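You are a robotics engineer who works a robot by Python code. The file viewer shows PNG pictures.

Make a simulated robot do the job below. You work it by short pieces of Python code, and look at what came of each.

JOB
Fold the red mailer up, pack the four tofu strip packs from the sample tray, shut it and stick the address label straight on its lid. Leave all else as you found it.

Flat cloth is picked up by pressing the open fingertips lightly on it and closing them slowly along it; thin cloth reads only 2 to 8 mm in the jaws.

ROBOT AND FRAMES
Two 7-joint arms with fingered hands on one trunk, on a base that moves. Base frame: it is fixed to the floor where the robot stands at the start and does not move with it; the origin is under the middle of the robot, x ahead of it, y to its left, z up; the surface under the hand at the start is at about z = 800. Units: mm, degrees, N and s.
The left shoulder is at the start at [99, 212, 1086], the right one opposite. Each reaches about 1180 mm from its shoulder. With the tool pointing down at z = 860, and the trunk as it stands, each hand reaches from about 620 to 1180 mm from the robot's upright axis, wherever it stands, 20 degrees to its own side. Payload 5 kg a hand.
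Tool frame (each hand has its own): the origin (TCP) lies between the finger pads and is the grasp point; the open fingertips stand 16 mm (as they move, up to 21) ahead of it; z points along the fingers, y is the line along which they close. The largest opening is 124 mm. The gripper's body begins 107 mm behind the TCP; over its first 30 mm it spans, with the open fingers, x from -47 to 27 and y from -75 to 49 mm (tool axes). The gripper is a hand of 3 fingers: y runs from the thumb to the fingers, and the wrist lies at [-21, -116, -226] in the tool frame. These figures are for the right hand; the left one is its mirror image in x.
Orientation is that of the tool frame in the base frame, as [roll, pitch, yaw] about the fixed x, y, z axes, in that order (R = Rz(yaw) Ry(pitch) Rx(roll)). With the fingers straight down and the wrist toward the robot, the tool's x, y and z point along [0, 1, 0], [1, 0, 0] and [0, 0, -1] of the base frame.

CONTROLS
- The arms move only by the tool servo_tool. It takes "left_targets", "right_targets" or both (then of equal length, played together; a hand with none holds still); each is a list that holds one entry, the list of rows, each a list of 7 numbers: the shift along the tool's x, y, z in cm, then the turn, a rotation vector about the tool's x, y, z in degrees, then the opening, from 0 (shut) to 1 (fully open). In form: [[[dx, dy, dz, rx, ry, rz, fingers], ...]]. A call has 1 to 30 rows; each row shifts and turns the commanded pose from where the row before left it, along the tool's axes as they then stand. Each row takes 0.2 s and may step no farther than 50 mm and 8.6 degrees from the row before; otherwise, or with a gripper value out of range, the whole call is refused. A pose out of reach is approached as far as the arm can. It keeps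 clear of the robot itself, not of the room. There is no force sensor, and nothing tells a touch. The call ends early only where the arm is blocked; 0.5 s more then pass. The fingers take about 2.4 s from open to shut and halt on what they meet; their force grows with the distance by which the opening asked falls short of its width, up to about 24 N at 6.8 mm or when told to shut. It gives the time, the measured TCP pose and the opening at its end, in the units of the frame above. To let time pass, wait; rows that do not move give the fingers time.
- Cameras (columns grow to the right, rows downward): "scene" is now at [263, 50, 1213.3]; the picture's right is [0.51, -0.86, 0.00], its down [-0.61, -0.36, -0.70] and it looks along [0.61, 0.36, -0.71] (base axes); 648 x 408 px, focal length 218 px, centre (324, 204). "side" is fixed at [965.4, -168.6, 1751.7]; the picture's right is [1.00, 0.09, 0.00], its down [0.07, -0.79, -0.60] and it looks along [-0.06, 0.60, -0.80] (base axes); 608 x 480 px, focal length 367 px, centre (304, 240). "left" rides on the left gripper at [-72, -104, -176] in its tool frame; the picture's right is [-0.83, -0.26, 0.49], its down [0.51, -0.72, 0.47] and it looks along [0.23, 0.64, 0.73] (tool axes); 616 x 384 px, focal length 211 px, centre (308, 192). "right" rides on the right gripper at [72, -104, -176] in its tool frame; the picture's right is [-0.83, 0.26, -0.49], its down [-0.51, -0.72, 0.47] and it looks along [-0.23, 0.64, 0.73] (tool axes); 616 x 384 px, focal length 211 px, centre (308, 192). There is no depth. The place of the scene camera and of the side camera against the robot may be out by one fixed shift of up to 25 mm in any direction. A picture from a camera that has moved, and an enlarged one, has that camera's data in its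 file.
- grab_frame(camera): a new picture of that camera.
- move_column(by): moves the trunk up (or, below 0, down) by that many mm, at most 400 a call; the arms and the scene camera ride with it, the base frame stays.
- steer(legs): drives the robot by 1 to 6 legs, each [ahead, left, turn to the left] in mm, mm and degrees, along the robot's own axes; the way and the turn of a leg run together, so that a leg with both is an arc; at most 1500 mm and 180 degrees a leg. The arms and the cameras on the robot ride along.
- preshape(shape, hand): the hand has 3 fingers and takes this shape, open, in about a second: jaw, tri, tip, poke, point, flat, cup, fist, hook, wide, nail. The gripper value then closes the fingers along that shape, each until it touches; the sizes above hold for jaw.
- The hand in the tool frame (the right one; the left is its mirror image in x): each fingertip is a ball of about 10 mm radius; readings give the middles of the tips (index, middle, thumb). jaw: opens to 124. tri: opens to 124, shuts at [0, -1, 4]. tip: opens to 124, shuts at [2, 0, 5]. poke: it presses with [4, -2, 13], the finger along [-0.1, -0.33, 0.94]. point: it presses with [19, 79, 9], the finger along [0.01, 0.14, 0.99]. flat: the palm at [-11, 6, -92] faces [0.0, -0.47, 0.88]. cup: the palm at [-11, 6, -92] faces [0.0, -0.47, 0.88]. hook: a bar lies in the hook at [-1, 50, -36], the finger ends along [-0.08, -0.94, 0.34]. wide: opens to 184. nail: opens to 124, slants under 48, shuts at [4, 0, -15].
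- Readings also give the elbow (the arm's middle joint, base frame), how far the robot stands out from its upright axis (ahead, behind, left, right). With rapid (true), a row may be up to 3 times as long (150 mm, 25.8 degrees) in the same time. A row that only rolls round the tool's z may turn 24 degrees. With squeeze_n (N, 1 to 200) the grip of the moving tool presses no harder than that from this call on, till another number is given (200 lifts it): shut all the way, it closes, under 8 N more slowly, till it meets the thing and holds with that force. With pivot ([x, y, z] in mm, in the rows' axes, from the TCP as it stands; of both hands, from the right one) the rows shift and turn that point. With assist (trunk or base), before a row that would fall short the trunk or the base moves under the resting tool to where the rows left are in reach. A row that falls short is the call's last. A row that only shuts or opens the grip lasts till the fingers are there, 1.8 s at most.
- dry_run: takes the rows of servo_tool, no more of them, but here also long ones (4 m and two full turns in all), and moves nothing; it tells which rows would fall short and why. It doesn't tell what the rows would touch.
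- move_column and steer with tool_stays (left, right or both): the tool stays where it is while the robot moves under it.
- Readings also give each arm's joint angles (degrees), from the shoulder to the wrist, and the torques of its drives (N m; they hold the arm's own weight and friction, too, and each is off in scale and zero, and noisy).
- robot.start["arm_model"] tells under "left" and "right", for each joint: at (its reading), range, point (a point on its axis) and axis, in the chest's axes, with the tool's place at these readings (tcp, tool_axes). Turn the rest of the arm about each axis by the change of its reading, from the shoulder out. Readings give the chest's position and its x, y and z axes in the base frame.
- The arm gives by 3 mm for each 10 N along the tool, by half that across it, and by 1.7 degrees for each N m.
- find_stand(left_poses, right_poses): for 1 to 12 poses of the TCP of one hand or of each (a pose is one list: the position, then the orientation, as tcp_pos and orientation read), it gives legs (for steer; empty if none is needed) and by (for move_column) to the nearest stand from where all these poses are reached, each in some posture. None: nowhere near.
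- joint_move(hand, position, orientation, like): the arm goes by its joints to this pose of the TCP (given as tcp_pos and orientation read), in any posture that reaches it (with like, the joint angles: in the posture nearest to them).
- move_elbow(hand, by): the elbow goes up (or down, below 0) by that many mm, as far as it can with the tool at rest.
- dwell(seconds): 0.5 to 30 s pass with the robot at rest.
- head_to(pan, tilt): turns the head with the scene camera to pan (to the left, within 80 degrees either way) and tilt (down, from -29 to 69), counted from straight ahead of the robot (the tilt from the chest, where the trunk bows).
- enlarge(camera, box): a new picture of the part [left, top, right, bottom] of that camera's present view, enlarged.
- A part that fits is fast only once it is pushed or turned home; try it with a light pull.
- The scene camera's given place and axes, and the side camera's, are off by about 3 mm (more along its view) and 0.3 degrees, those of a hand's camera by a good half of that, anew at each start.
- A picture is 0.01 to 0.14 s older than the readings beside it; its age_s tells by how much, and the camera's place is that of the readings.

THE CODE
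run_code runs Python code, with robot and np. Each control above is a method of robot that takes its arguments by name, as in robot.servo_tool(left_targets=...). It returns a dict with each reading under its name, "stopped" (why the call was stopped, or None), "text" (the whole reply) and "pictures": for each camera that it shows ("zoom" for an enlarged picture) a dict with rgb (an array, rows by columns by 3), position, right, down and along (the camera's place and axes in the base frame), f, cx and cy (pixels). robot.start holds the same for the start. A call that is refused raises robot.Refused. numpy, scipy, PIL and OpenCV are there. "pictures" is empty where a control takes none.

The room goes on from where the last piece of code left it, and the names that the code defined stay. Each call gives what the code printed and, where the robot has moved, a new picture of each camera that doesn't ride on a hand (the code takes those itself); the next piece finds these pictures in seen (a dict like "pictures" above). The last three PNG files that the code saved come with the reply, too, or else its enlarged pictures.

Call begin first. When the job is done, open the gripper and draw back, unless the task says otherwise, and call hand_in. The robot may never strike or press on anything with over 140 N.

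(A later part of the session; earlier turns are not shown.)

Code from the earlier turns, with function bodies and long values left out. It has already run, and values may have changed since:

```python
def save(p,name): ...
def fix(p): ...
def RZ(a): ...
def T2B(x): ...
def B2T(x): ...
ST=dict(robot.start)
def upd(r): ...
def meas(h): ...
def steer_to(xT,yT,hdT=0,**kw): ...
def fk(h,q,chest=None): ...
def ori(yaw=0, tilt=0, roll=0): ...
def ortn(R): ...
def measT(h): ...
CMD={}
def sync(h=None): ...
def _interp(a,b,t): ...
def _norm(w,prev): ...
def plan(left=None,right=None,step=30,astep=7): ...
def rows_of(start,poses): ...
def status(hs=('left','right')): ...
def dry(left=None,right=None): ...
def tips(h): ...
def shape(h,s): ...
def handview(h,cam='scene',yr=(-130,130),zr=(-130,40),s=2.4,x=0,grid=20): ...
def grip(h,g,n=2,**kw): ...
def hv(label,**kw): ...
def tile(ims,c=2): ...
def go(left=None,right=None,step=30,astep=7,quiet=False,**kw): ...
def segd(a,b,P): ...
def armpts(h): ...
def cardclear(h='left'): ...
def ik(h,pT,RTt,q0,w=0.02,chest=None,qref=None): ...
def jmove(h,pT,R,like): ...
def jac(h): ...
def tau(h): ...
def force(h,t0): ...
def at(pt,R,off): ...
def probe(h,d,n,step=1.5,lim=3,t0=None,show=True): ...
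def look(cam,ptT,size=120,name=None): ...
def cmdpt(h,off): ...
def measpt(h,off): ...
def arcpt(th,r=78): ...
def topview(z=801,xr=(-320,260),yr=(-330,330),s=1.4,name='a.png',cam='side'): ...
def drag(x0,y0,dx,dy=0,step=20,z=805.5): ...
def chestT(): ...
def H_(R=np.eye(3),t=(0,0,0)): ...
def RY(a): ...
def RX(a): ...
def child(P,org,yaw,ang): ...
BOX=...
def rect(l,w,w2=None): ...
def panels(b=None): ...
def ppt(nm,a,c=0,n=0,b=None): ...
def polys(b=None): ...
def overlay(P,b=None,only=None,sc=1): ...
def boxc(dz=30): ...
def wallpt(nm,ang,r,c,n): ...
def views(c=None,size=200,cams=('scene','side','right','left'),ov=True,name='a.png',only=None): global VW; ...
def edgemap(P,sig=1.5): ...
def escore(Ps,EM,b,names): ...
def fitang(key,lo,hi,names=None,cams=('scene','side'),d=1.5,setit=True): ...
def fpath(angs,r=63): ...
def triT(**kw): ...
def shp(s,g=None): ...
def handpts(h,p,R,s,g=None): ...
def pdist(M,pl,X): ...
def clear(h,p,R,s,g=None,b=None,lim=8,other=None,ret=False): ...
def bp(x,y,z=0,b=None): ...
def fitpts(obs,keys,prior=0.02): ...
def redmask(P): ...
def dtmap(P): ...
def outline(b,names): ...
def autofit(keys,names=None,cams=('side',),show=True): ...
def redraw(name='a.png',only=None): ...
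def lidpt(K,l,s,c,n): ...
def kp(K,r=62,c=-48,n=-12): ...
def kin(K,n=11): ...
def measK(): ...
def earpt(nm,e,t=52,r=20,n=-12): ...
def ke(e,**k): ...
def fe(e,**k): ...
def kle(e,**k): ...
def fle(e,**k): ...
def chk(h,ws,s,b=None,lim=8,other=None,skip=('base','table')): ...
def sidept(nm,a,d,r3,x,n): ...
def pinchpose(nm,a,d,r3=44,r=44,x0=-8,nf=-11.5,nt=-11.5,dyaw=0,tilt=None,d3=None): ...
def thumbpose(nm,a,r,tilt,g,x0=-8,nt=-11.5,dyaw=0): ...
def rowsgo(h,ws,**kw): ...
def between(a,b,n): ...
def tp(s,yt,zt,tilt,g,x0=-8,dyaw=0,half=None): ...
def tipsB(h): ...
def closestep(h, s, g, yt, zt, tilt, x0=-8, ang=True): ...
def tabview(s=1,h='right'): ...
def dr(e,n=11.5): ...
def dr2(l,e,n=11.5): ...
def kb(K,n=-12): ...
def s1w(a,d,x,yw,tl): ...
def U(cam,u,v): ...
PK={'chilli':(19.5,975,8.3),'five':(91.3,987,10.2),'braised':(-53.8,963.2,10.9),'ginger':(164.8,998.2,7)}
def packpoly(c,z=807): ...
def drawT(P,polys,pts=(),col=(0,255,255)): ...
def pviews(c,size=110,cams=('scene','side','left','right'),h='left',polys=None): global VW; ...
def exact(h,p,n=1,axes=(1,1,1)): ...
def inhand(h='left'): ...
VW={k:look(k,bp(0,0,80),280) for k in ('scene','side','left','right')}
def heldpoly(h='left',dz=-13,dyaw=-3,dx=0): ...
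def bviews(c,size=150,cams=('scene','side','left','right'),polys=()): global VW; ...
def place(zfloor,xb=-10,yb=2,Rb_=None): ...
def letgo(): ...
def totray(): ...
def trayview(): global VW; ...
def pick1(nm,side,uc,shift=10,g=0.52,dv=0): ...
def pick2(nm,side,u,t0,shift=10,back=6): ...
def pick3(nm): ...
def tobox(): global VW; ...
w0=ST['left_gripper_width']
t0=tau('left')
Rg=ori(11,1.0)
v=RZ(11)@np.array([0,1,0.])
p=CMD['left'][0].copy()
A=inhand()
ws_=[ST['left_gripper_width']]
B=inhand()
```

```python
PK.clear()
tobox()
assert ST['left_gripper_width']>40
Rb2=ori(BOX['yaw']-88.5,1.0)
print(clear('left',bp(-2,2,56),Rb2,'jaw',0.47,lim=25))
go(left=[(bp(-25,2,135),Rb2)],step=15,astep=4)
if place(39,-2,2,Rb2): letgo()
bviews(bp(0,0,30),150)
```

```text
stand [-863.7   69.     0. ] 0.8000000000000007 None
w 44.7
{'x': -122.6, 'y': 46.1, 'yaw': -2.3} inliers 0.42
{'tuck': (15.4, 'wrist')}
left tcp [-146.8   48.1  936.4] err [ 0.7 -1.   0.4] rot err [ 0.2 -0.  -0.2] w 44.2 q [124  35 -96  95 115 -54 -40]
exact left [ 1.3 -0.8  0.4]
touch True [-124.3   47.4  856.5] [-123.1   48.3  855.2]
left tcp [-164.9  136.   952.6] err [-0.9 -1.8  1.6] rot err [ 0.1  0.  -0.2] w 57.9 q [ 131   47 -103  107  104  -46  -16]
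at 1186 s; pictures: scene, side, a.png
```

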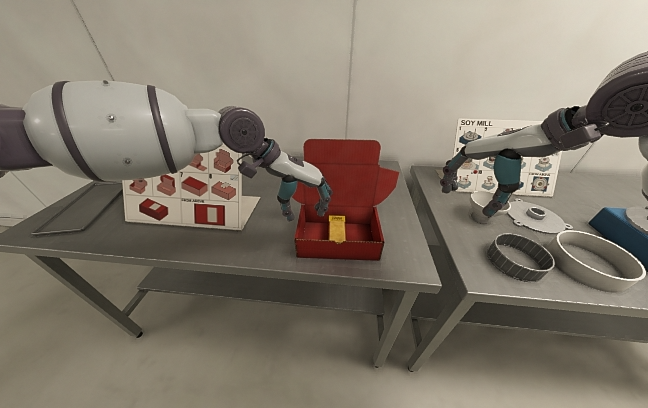

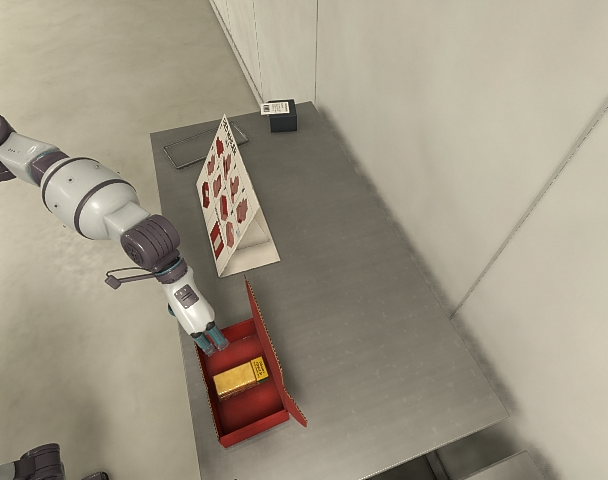

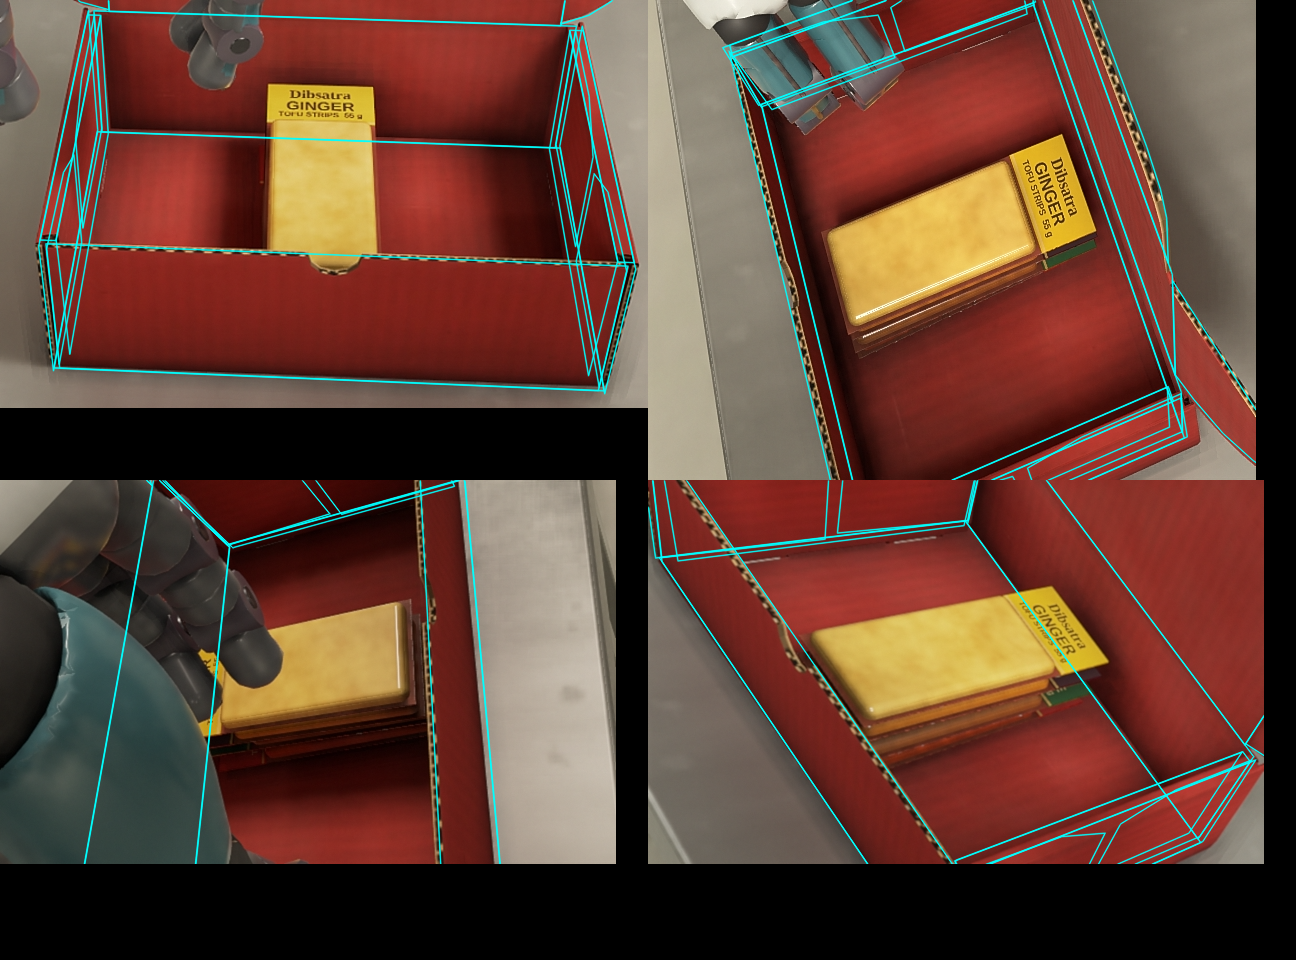

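```python
from scipy.optimize import brentq
def tipoff(h,g):
    S=shp('jaw',g);m=np.array([-1,1,1]) if h=='left' else np.ones(3)
    return {k:S[k][-1]*m for k in 'imt'}
def Rlean(yaw,lean,b=None):
    b=b or BOX
    return RZ(b['yaw'])@RY(-lean)@ori(yaw)      # top of the hand leans toward the box front
def wrench(h,th,lid=-3,g=0.75,lean=17,r=50,s=110,n=-12,back=11.5):
    sg=1 if h=='left' else -1;nm='DL' if sg>0 else 'DR'
    b={**BOX,'lid':lid,nm:th};T=ppt(nm,r,-sg*s,n,b);o=tipoff(h,g);M=panels(b)['lid'][0]
    def f(yw):
        R=Rlean(-sg*yw,lean);p=T-R@o['t']
        return min((p+R@o[k]-M[:3,3])@M[:3,2] for k in 'im')-back
    yw=brentq(f,30,140);R=Rlean(-sg*yw,lean)
    return (T-R@o['t'],R,g),b,yw
print(RY(-17)@np.array([0,0,1.]),{k:BOX[k] for k in('K','F','lid','DL','DR','tuck')})
Rg=ori(BOX['yaw']+90,0);pg=bp(-28,-117,52);RH=('right',pg,Rg,'jaw',0.04)
for th in (-15,0,20,45,70,90,102):
    w,b,yw=wrench('left',th);print(th,round(yw),clear('left',w[0],w[1],'jaw',w[2],b,10,other=RH))
w0=wrench('left',-15)[0]
dry(left=[(w0[0]+[0,0,140],w0[1]),w0]+[wrench('left',t)[0] for t in (0,20,45,70,90,102)])
print(clear('right',pg,Rg,'jaw',0.3,lim=15));dry(right=[(pg+[0,0,70],Rg),(pg,Rg)])
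```

```text
[-0.3  0.   1. ] {'K': 88.1, 'F': 90.7, 'lid': -0.2, 'DL': -6.4, 'DR': -16.0, 'tuck': 0}
-15 118 {'lid': (0.2, 'm3'), 'DL': (-3.5, 't3'), 'tuck': (5.6, 'palm')}
0 111 {'lid': (0.2, 'm3'), 'DL': (-3.0, 't3')}
20 101 {'lid': (0.2, 'm3'), 'DL': (-2.1, 't3')}
45 90 {'lid': (0.2, 'm3'), 'DL': (-0.3, 't3')}
70 81 {'lid': (0.2, 'm3'), 'DL': (0.7, 't3'), 'tuck': (6.6, 'm2')}
90 77 {'lid': (0.2, 'm3'), 'DL': (0.7, 't3'), 'tuck': (4.8, 'm2')}
102 76 {'lid': (0.2, 'm3'), 'DL': (0.7, 't3'), 'tuck': (4.4, 'm2')}
every row is in reach
left fingertips at the last pose, as now bent (base frame): [[822.0, 140.0, 996.0], [838.0, 155.0, 1003.0], [776.0, 205.0, 994.0]]
{'R': (13.4, 't3'), 'R3': (11.4, 'i3')}
every row is in reach
right fingertips at the last pose, as now bent (base frame): [[784.0, 23.0, 849.0], [806.0, 34.0, 849.0], [836.0, -57.0, 850.0]]
at 1186 s; pictures: scene, side
```

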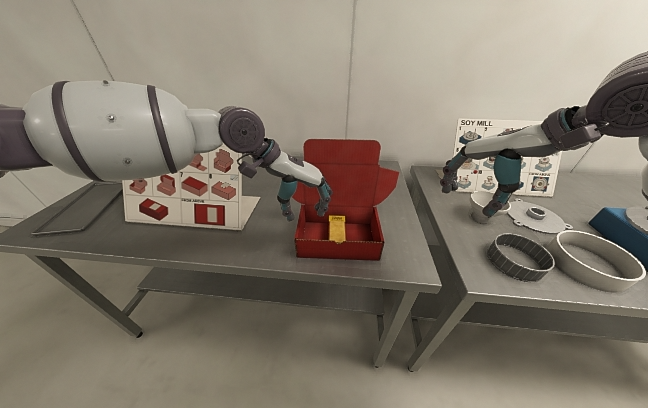

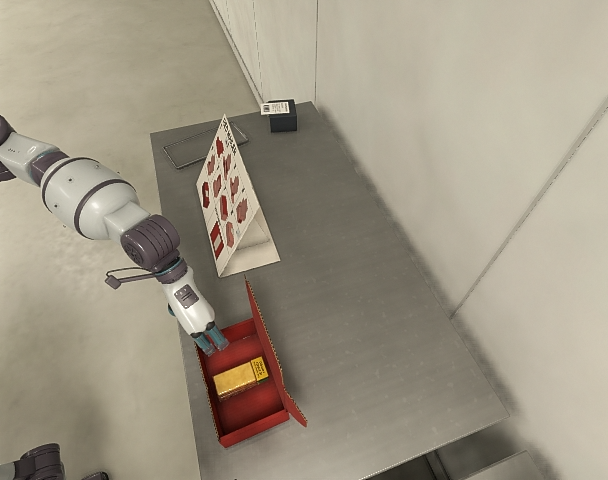

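```python
def holdwall(h,x=-28,F=18,lean=0):
    s=1 if h=='left' else -1
    R=Rlean(-90*s,lean);p=bp(x,117.5*s,52)
    go(**{h:[(p+[-20,0,90],R,0.3),(p+[0,0,50],R,0.3)]},step=25,quiet=True,squeeze_n=200)
    go(**{h:[(p,R,0.3)]},step=12,quiet=True);exact(h,p)
    go(**{h:[(None,None,0.0),(None,),(None,)]},quiet=True)
    t0=tau(h);print(tipsB(h).ravel(),ST[h+'_gripper_width'])
    probe(h,[0,0,-1],6,3,F,t0,show=False);print('hold',force(h,t0),measT(h)[0]-CMD[h][0])
    return (h,p,R,'jaw',0.04)
RH=holdwall('right')
we=wrench('left',-18,lid=0,n=-17,back=19)[0]
wa=[(we[0]+[-70,0,60],we[1],we[2]),(we[0]+[0,0,55],we[1],we[2]),we]
chk('left',wa,'jaw',other=RH)
go(left=wa[:2],step=20,squeeze_n=200)
cardclear('left')
go(left=wa[2:],step=10)
bviews(bp(50,90,170),170)
```

```text
exact right [-0.8  0.5 -1.3]
[ -37.9 -107.6   45.8  -13.1 -106.2   46.   -28.6 -131.2   48. ] 4.5
hold [  0.2  -0.2 -21.8] [ 1.7 -1.  11.3]
chk left {'tuck': (-0.3, 'palm', 1.0)}
left tcp [ -38.1  150.  1038.3] err [-0.7  0.8  1.9] rot err [ 0.2 -0.1  0.1] w 95.8 q [129  31 -91  74 122 -81 -91]
card clearance: upper 407 fore 182 hand 163 cam 196 elbow [-366.4  500.  1238.4] wrist [ -20.   226.8 1279.5]
left tcp [-36.8 147.7 981.3] err [ 0.7 -1.5 -0.1] rot err [ 0.2 -0.1  0.1] w 95.8 q [125  31 -92  75 120 -78 -92]
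at 1201 s; pictures: scene, side, a.png
```

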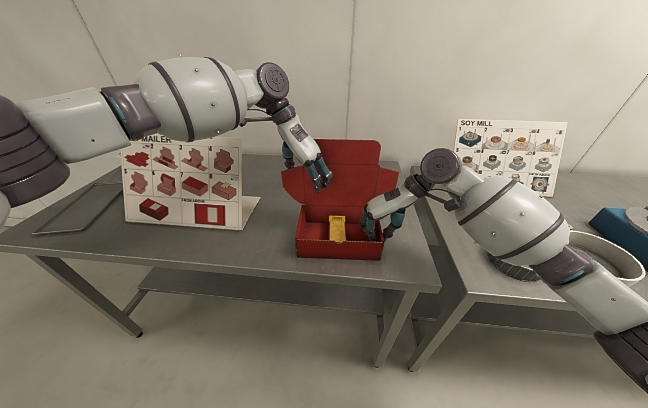

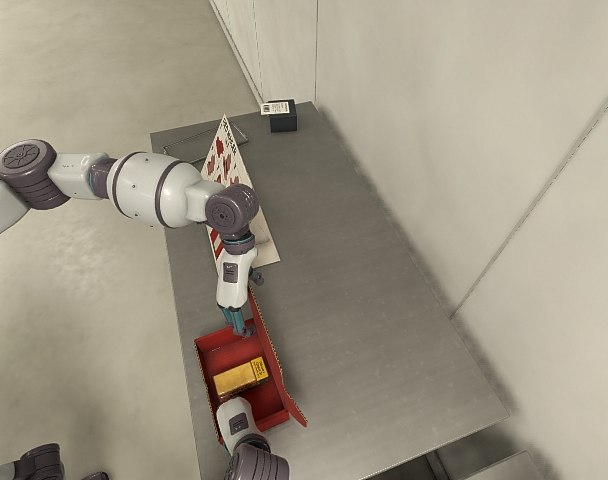

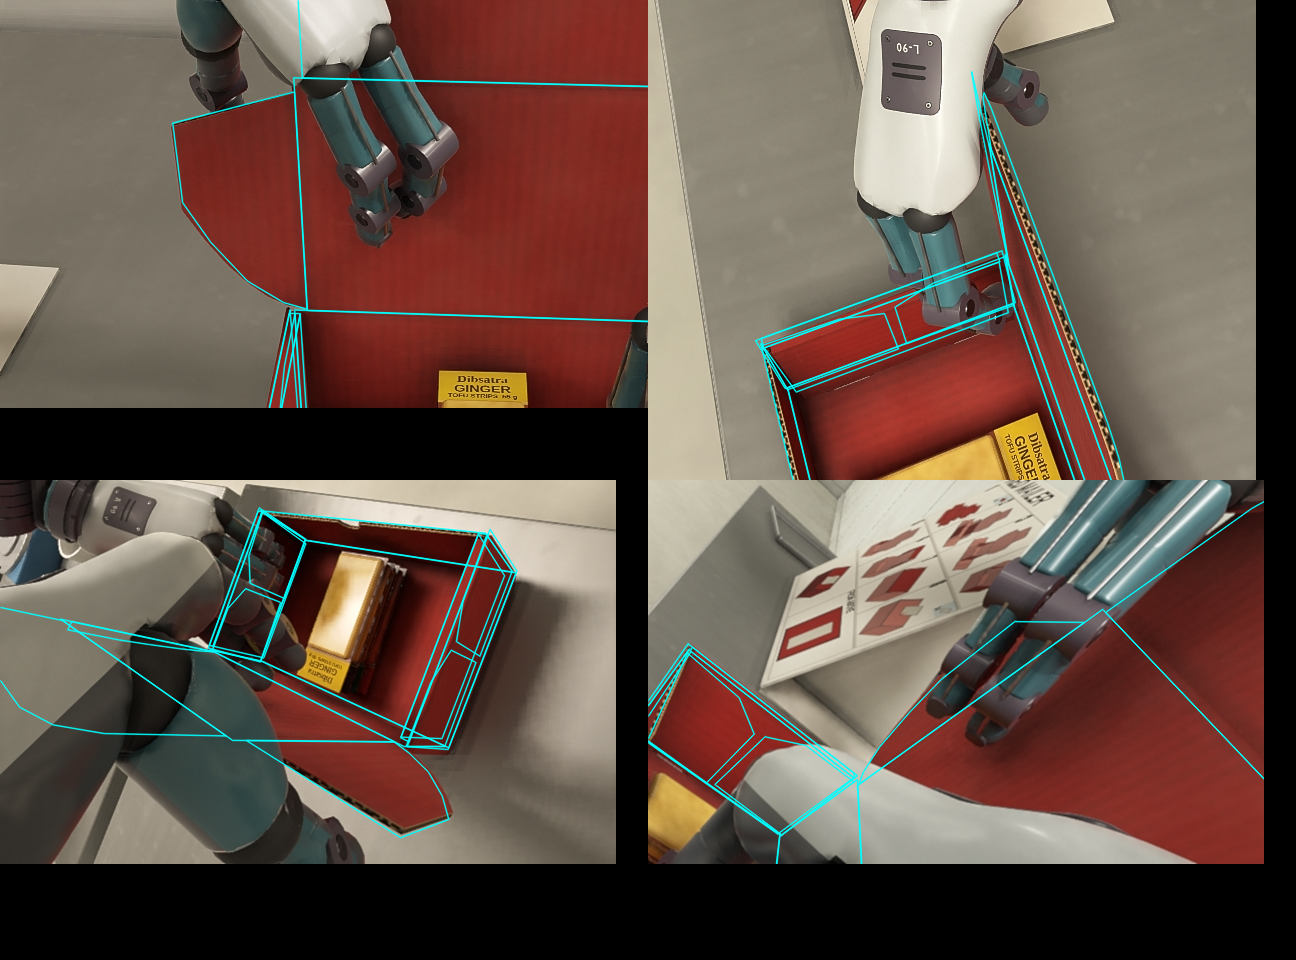

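```python
tL0=tau('left')
go(left=[wrench('left',t,lid=l)[0] for t,l in((-8,-1),(5,-2),(20,-3),(33,-3),(45,-3))],step=4,astep=2)
print(force('left',tL0))
BOX.update(DL=45,lid=-3)
bviews(bp(50,90,150),170)
```

```text
left tcp [-58.1 141.2 993.9] err [ 0.2  0.6 -0.3] rot err [ 0.4 -0.2 -0.8] w 89.2 q [128  41 -95  92 112 -53 -54]
[ 5.4 -4.3 -2.6]
at 1206 s; pictures: scene, side, a.png
```

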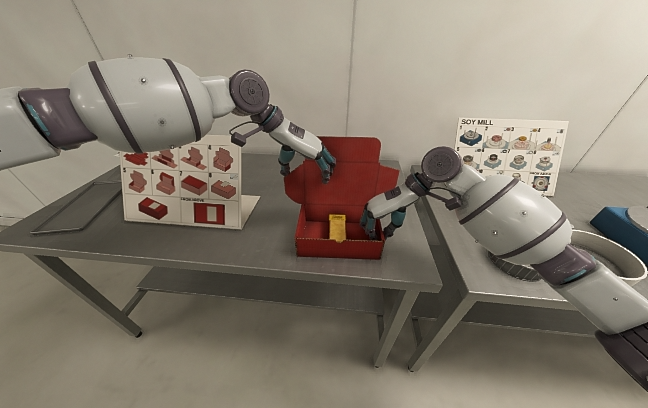

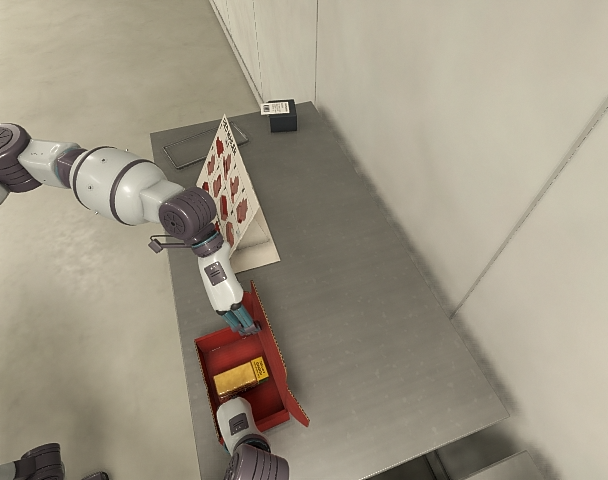

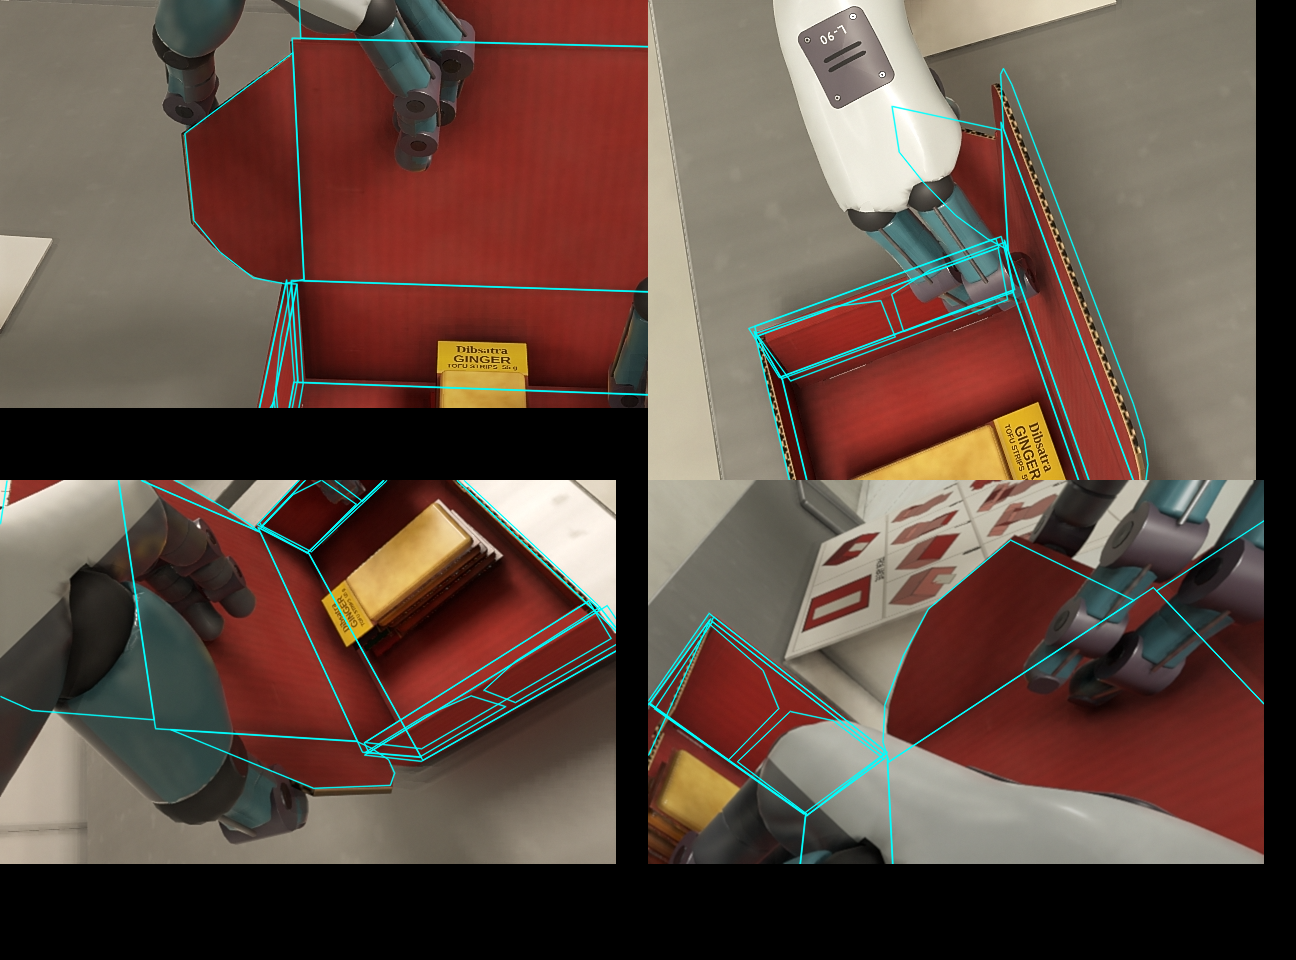

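```python
print(np.array(ST['left_fingertips']))
go(left=[wrench('left',t,back=bk)[0] for t,bk in((58,12),(70,13),(82,14),(92,15),(100,16))],step=4,astep=2)
print(force('left',tL0),np.array(ST['left_fingertips']))
BOX.update(DL=100)
bviews(bp(50,90,150),170)
fitang('DL',85,115,['DL'],cams=('scene','right','left'))
```

```text
[[ -9.3  53.5   6.5]
 [ 13.   51.5   4.2]
 [  2.4 -55.4   4.1]]
left tcp [ -72.9  100.4 1000.2] err [ 0.9 -1.2  0.7] rot err [ 0.2  0.1 -0.3] w 89.2 q [131  40 -99  99 102 -44 -33]
[ 6.3 -6.8 -4.4] [[ -9.3  53.5   6.5]
 [ 16.   50.1   5.5]
 [  2.2 -55.7   3.6]]
DL = 98.5 score ratio 2.18
at 1209 s; pictures: scene, side, a.png
```

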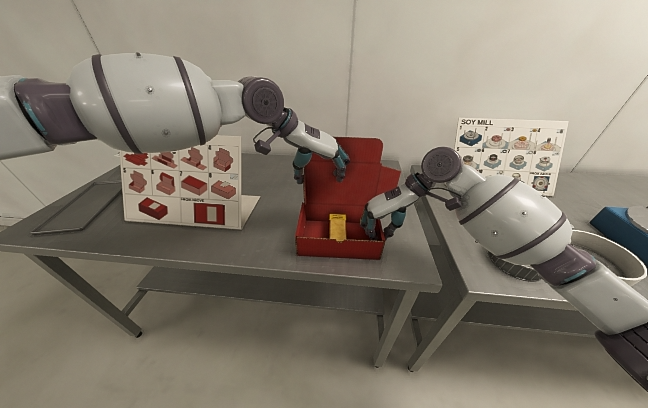

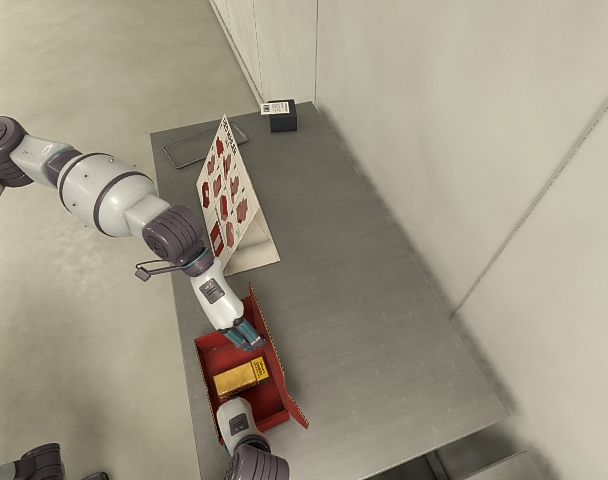

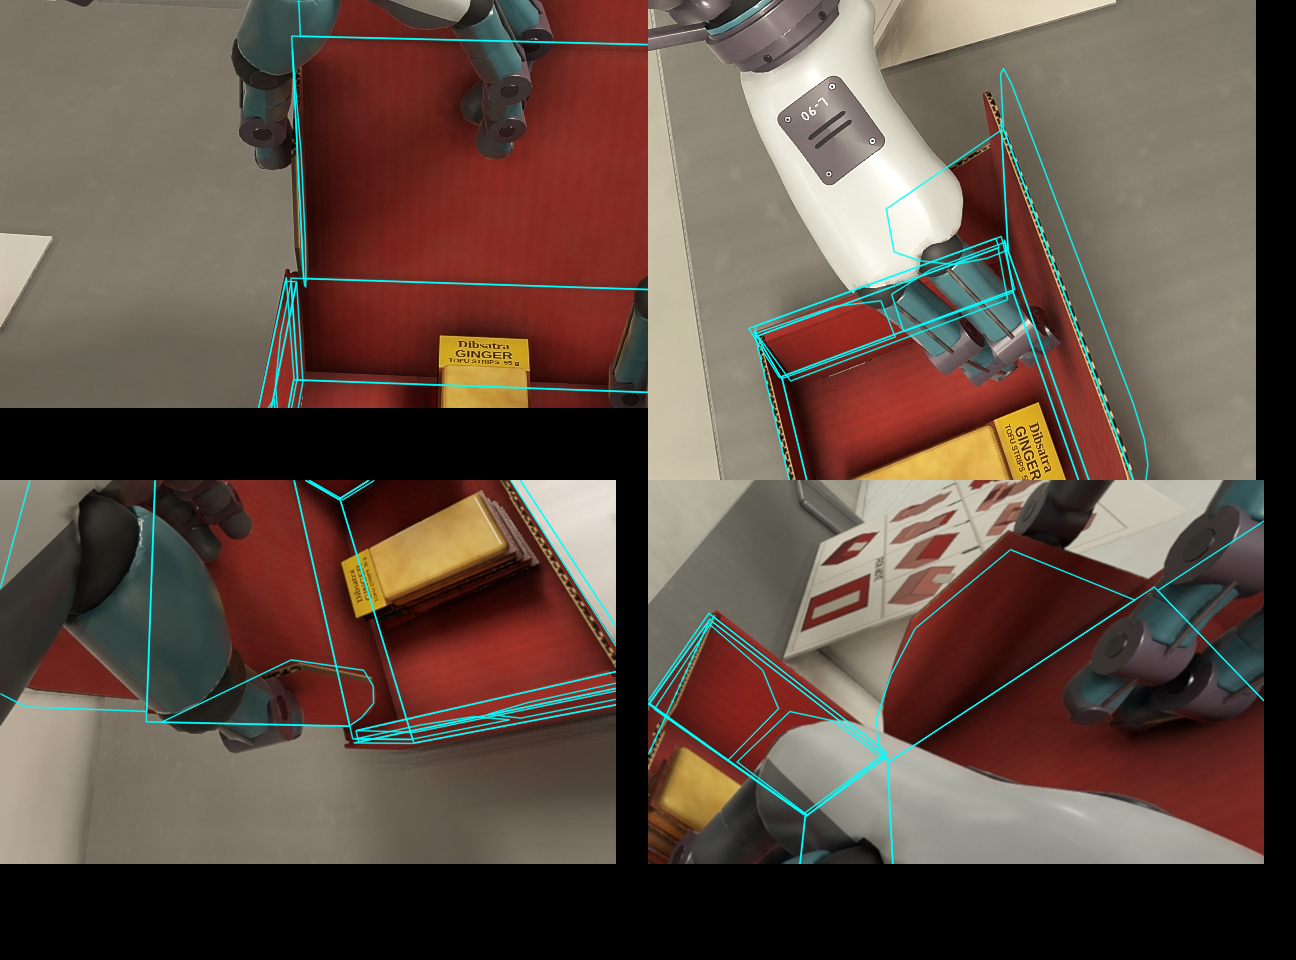

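```python
go(left=[wrench('left',t,lid=0,back=bk,n=n)[0] for t,bk,n in((88,17,-12),(75,18,-12),(62,19,-13),(50,20,-16))],step=5,astep=3)
p=CMD['left'][0]
go(left=[(p+[-8,0,60],),(p+[-90,90,70],)],step=20)
VW={k:look(k,bp(30,40,130),240) for k in ('scene','side','left','right')}
BOX.update(lid=0)
fitang('DL',40,90,['DL'],cams=('scene','side','left'))
autofit(['x','y','yaw','K','lid','DL','DR'],['F','K','lid','tuck','R','L','DR','DL'],('scene','side','left'))
save(tile([overlay(VW[k]) for k in VW]),'a.png')
```

```text
left tcp [-68.1 139.9 995.4] err [ 1.1 -1.8  3.4] rot err [-0.2 -0.2  0.1] w 92.3 q [127  42 -94  93 113 -54 -57]
left tcp [-160.   230.9 1060.2] err [-0.9 -0.9 -1.8] rot err [-0.1 -0.3  0.2] w 92.3 q [134  56 -92 107 116 -60 -55]
DL = 65.5 score ratio 2.37
{'x': -118.9, 'y': 45.1, 'yaw': -1.6, 'K': 83.1, 'lid': 12.4, 'DL': 60.0, 'DR': -14.0} inliers 0.45
at 1214 s; pictures: scene, side, a.png
```

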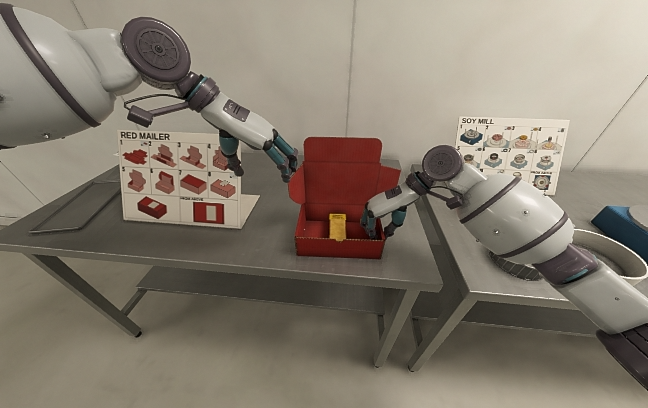

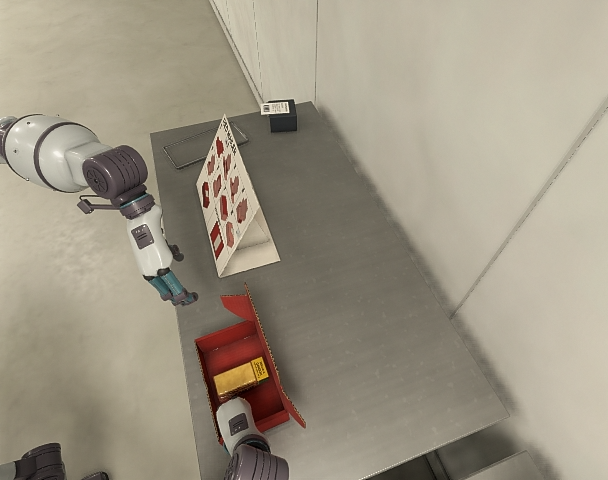

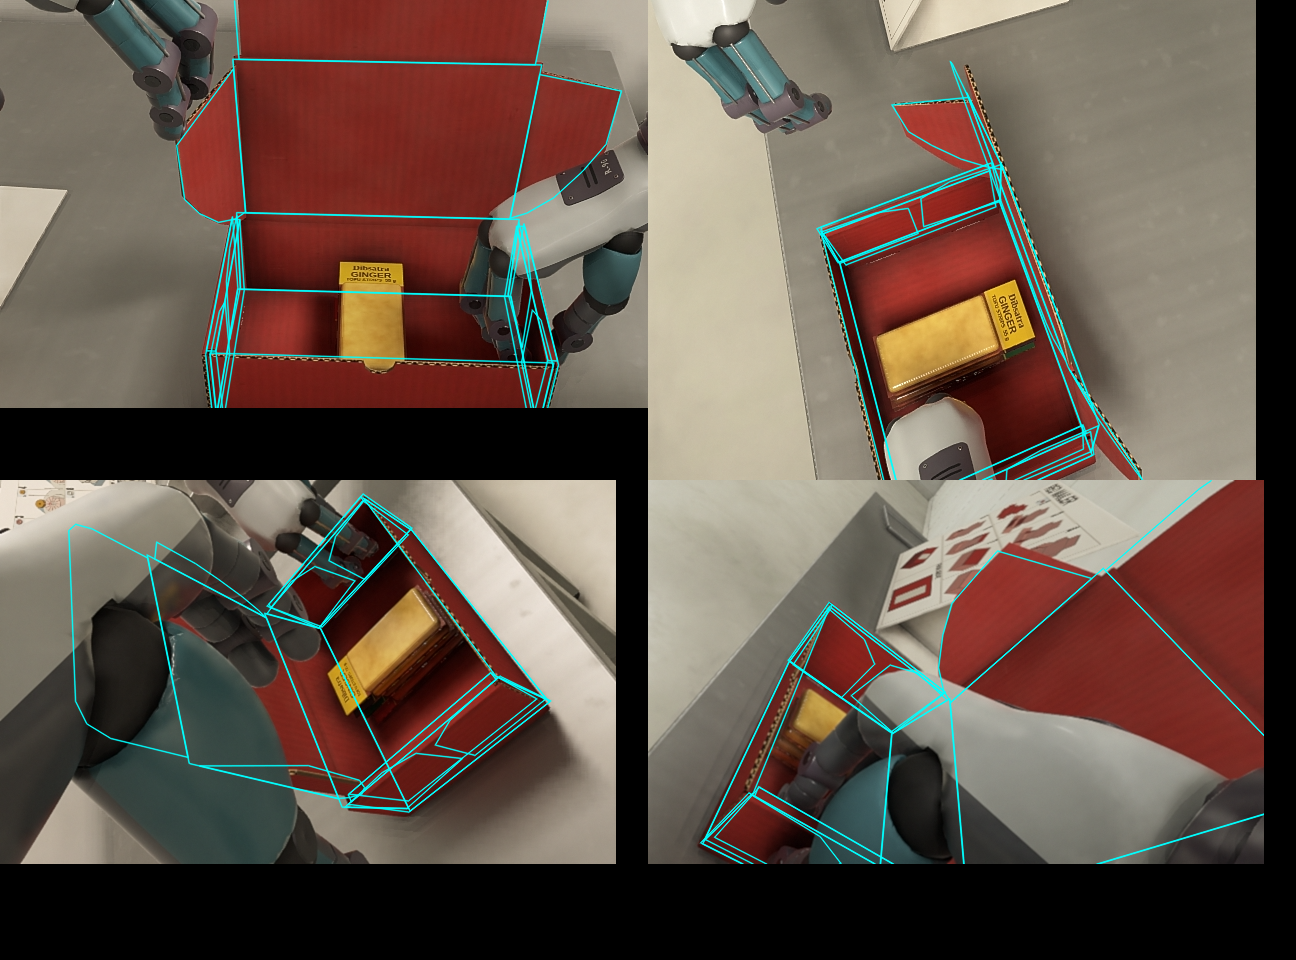

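```python
def unhold(h):
    p,R=measT(h)
    go(**{h:[(p+[0,0,1],)]},step=4,quiet=True)
    go(**{h:[(None,None,0.3),(None,)]},quiet=True)
    go(**{h:[(p+[0,0,55],)]},step=12,quiet=True)
unhold('right')
go(right=[(CMD['right'][0]+[-90,-90,110],ori(60))],step=25)
def fitbox(keys,names=('F','K','lid','tuck','R','L','DR','DL'),cams=('scene','side','left','right'),fitc=('scene','side','right'),c=(20,0,120),size=270):
    global VW
    VW={k:look(k,bp(*c),size) for k in cams}
    autofit(keys,list(names),fitc)
    save(tile([overlay(VW[k]) for k in VW]),'a.png')
BOX.update(x=-121,y=46,yaw=-2,K=84,lid=8,F=89.5)
fitbox(['x','y','yaw','K','lid','DL','DR','tuck','F'])
Rh=Rlean(-90,12);ph=bp(-38,117.5,52);LHn=('left',ph,Rh,'jaw',0.04)
print(clear('left',ph,Rh,'jaw',0.3,lim=20),clear('left',ph+[0,0,50],Rh,'jaw',0.3,lim=20))
```

```text
right tcp [-244.5 -162.7 1015.6] err [ 1.2 -1.2  0.4] rot err [-0.1 -0.3  0.3] w 38.6 q [ 78  58 -28 121  89 -84 -10]
{'x': -117.8, 'y': 43.2, 'yaw': -1.9, 'K': 91.8, 'lid': -2.2, 'DL': 61.3, 'DR': -16.6, 'tuck': 1.6, 'F': 89.6} inliers 0.59
{'F': (10.6, 'i1'), 'FL': (14.9, 'i3'), 'L': (13.9, 't3'), 'L3': (11.0, 'i3')} {'L2': (15.8, 'i3'), 'L3': (15.8, 'i3')}
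at 1221 s; pictures: scene, side, a.png
```

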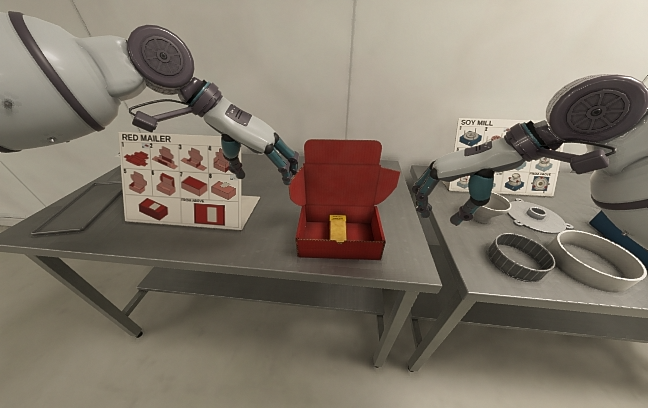

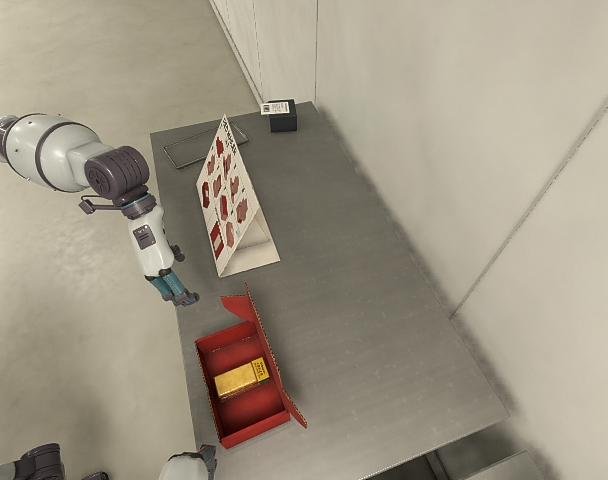

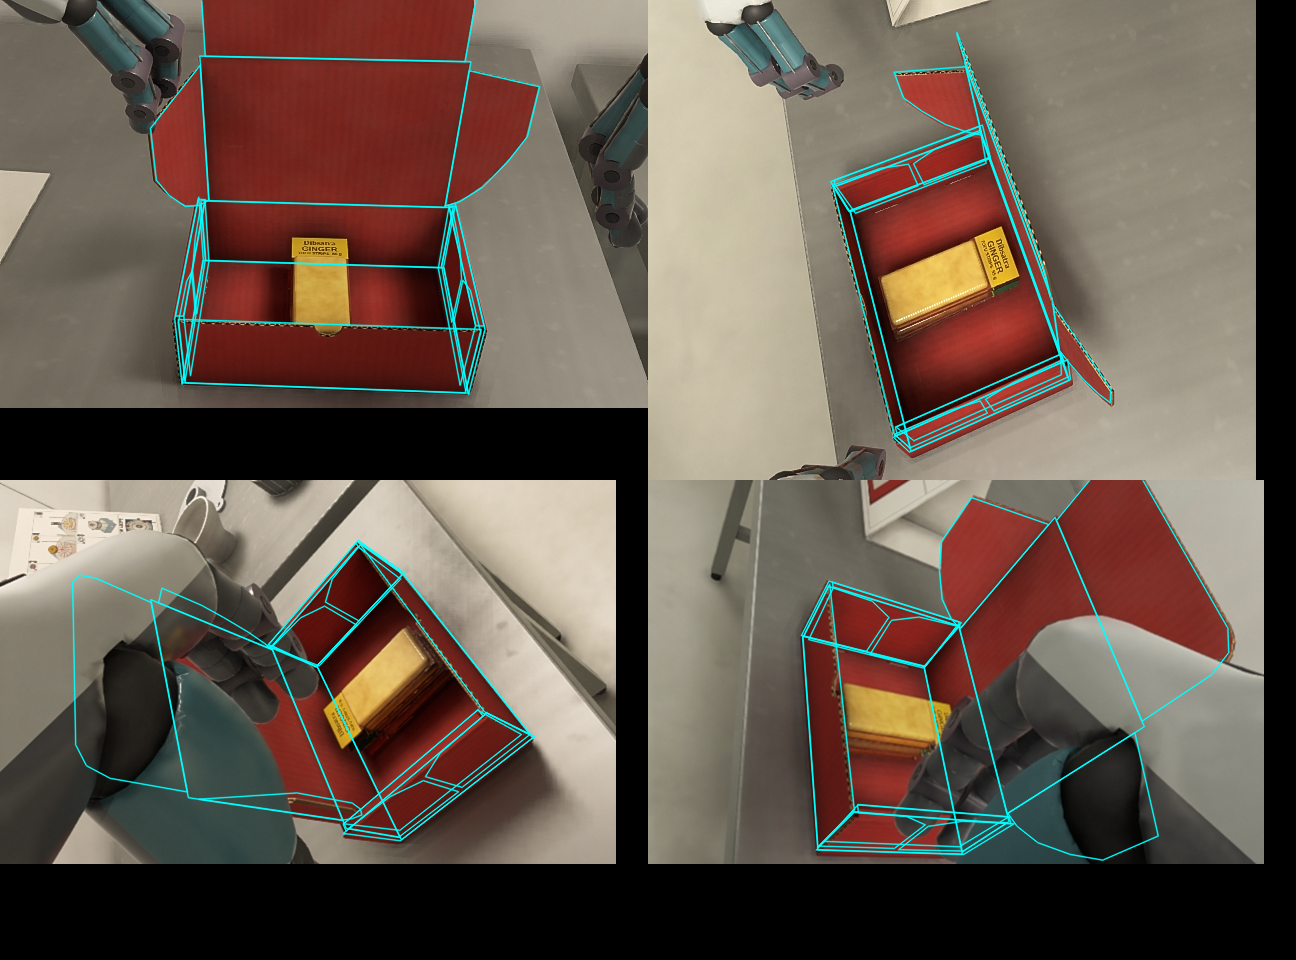

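```python
BOX.update(K=90.5,lid=-1)
LH=holdwall('left',x=-36,lean=8)
for th in (-28,-15,0,45,90,102):
    w,b,yw=wrench('right',th,lean=20);print(th,round(yw),clear('right',w[0],w[1],'jaw',w[2],b,10,other=LH))
we=wrench('right',-26,lid=-1,n=-16,back=17,lean=22)[0]
wa=[(we[0]+[-70,0,60],we[1],we[2]),(we[0]+[0,0,55],we[1],we[2]),we]
chk('right',wa,'jaw',other=LH)
dry(right=wa+[wrench('right',t,lean=20)[0] for t in (0,20,45,70,90,102)])
```

```text
exact left [-0.4 -1.   0.2]
[-43.2 107.5  46.1 -19.4 105.9  49.9 -35.7 130.7  49.4] 7.3
hold [  4.   -3.3 -19.9] [-0.6 -1.5  9.4]
-28 124 {'lid': (0.2, 'm3'), 'DR': (-3.9, 't3'), 'tuck': (-2.0, 'palm')}
-15 118 {'lid': (0.2, 'm3'), 'DR': (-3.7, 't3'), 'tuck': (4.9, 'palm')}
0 111 {'lid': (0.2, 'm3'), 'DR': (-3.1, 't3')}
45 90 {'lid': (0.2, 'm3'), 'DR': (-0.4, 't3')}
90 77 {'lid': (0.2, 'm3'), 'DR': (0.7, 't3'), 'tuck': (4.8, 'm2')}
102 76 {'lid': (0.2, 'm3'), 'DR': (0.7, 't3'), 'tuck': (4.4, 'm2')}
chk right {'lid': (5.7, 'm3', 1.0), 'tuck': (-1.2, 'palm', 1.0), 'DR': (7.0, 't2', 1.0)}
every row is in reach
right fingertips at the last pose, as now bent (base frame): [[839.0, 97.0, 995.0], [860.0, 102.0, 1003.0], [860.0, 43.0, 995.0]]
at 1230 s; pictures: scene, side
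```

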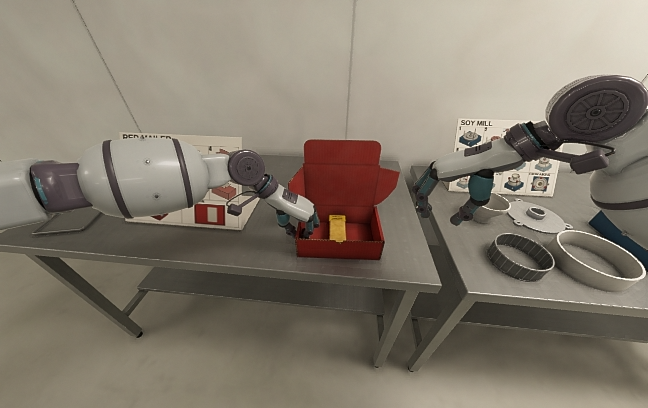

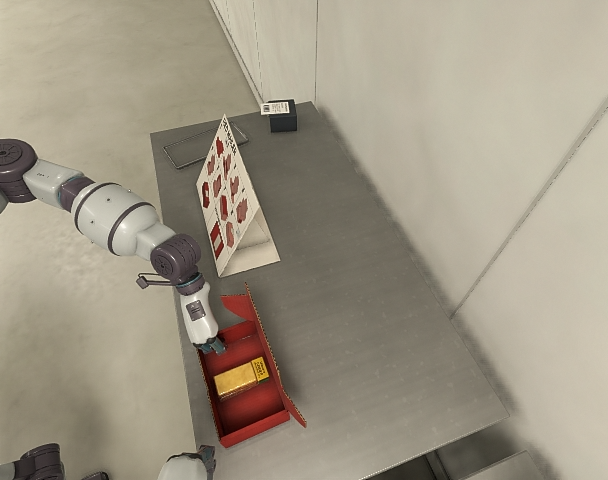

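```python
we=wrench('right',-23,lid=-1,n=-17,back=17,lean=25)[0]
wa=[(we[0]+[-70,0,60],we[1],we[2]),(we[0]+[0,0,55],we[1],we[2]),we]
chk('right',wa,'jaw',other=LH)
go(right=wa[:2],step=20,squeeze_n=200)
go(right=wa[2:],step=10);exact('right',we[0])
tR0=tau('right')
go(right=[wrench('right',t,lid=l,lean=ln)[0] for t,l,ln in((-16,-2,23),(-5,-2,20),(7,-3,18),(20,-3,17),(33,-3,17),(45,-3,17))],step=4,astep=2)
BOX.update(DR=45,lid=-3)
bviews(bp(50,-90,150),170)
```

```text
chk right {'lid': (5.7, 'm3', 1.0), 'DR': (4.7, 't2', 1.0), 'tuck': (5.0, 'palm', 1.0)}
right tcp [ -41.3  -66.  1033. ] err [ 2.1 -1.6  1.2] rot err [ 0.1 -0.3  0.1] w 93.7 q [ 101   31  -44   85   87 -101  -86]
right tcp [-42.4 -65.6 979.3] err [ 1.  -1.2  2.5] rot err [ 0.  -0.4  0.1] w 93.7 q [ 97  32 -45  86  85 -98 -87]
exact right [ 0.1 -0.4  0.5]
right tcp [-67.3 -56.7 993.8] err [ 1.4 -1.2  0.4] rot err [-0.1 -0.1  0.5] w 92.5 q [ 90  36 -38  96  81 -85 -48]
at 1241 s; pictures: scene, side, a.png
```

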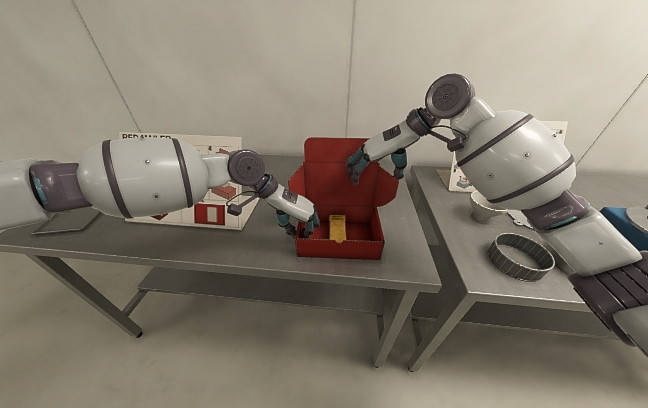

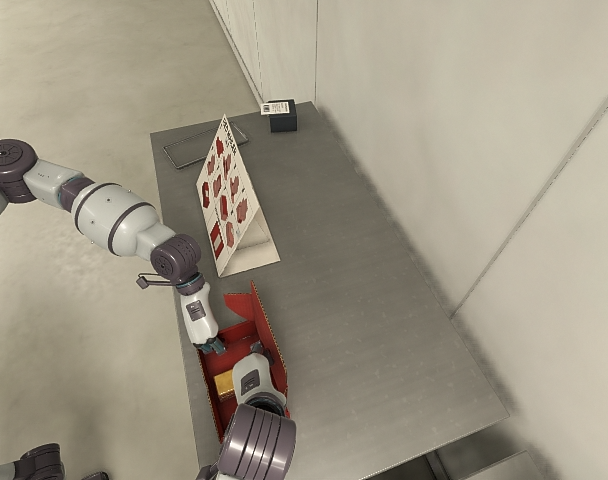

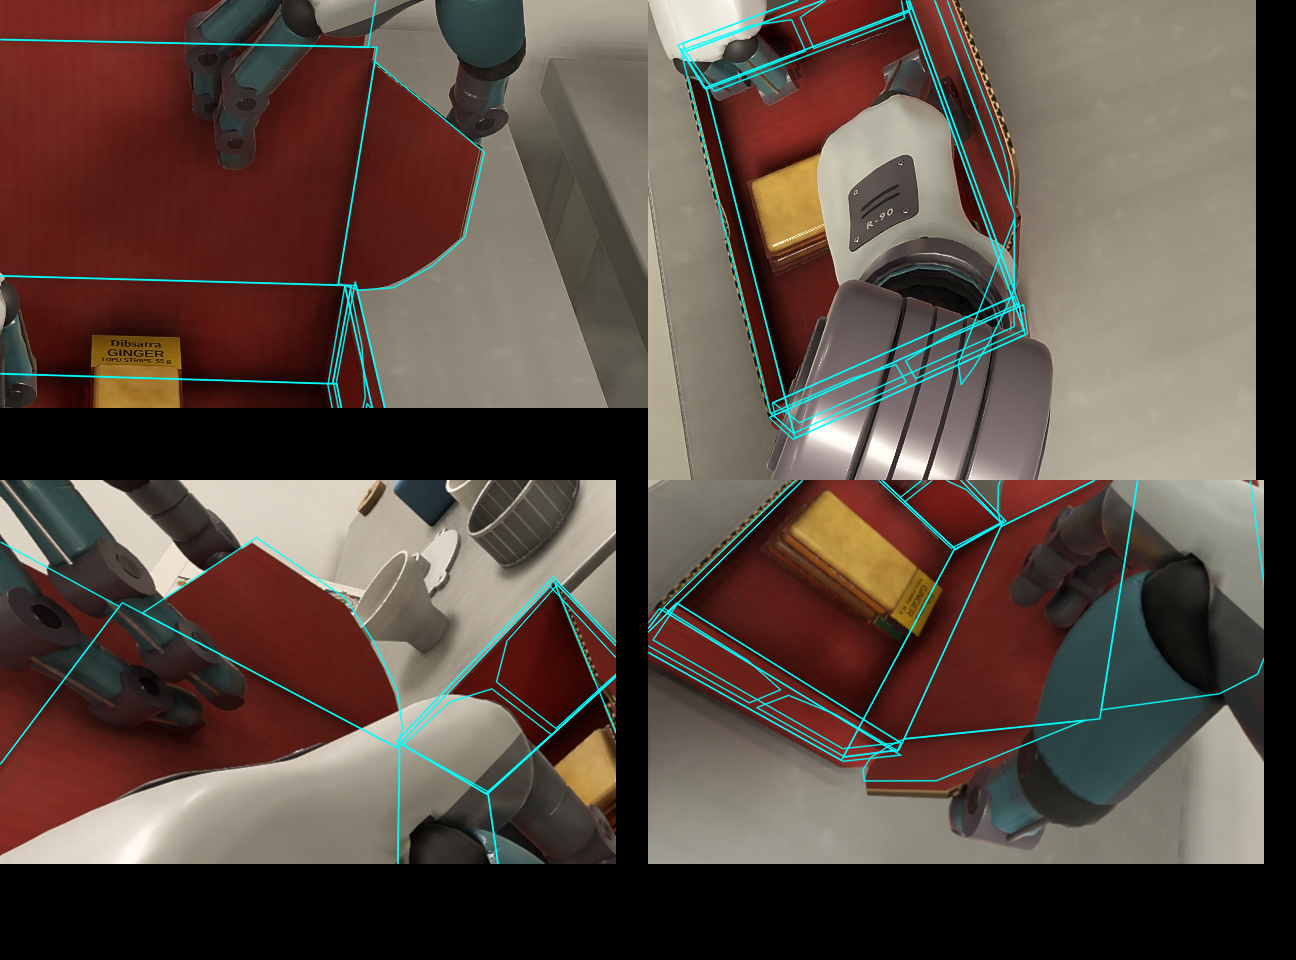

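```python
go(right=[wrench('right',t,back=bk)[0] for t,bk in((58,12),(70,13),(82,14),(92,15),(103,16))],step=4,astep=2)
BOX.update(DR=100)
VW={k:look(k,bp(50,-90,150),170) for k in ('scene','left','right')}
fitang('DR',85,115,['DR'],cams=('scene','right','left'))
save(tile([overlay(VW[k]) for k in VW]),'b.png')
go(right=[wrench('right',t,lid=0,back=bk,n=n)[0] for t,bk,n in((88,17,-12),(75,18,-12),(62,19,-13),(50,20,-16))],step=5,astep=3)
p=CMD['right'][0]
go(right=[(p+[-8,0,60],),(p+[-90,-70,90],ori(50))],step=20)
BOX.update(lid=0,DR=62)
fitbox(['x','y','yaw','lid','DL','DR','tuck'],fitc=('scene','side'))
```

```text
right tcp [-80.3 -14.6 999.9] err [ 1.2 -1.9  2.3] rot err [ 0.  -0.4  0.3] w 93.1 q [ 88  35 -38 103  72 -80 -33]
DR = 101.5 score ratio 2.52
right tcp [-77.7 -56.1 993. ] err [ 1.6 -0.3  2.1] rot err [ 0.3 -0.4 -0.1] w 93.2 q [ 90  36 -38  97  82 -86 -51]
right tcp [-168.8 -125.5 1082.2] err [0.6 0.3 1.3] rot err [-0.1 -0.1 -0.1] w 93.2 q [ 91  47 -32 112  80 -92   1]
{'x': -117.2, 'y': 44.0, 'yaw': -1.7, 'lid': -0.9, 'DL': 62.6, 'DR': 65.9, 'tuck': 4.2} inliers 0.51
at 1250 s; pictures: scene, side, b.png, a.png
```

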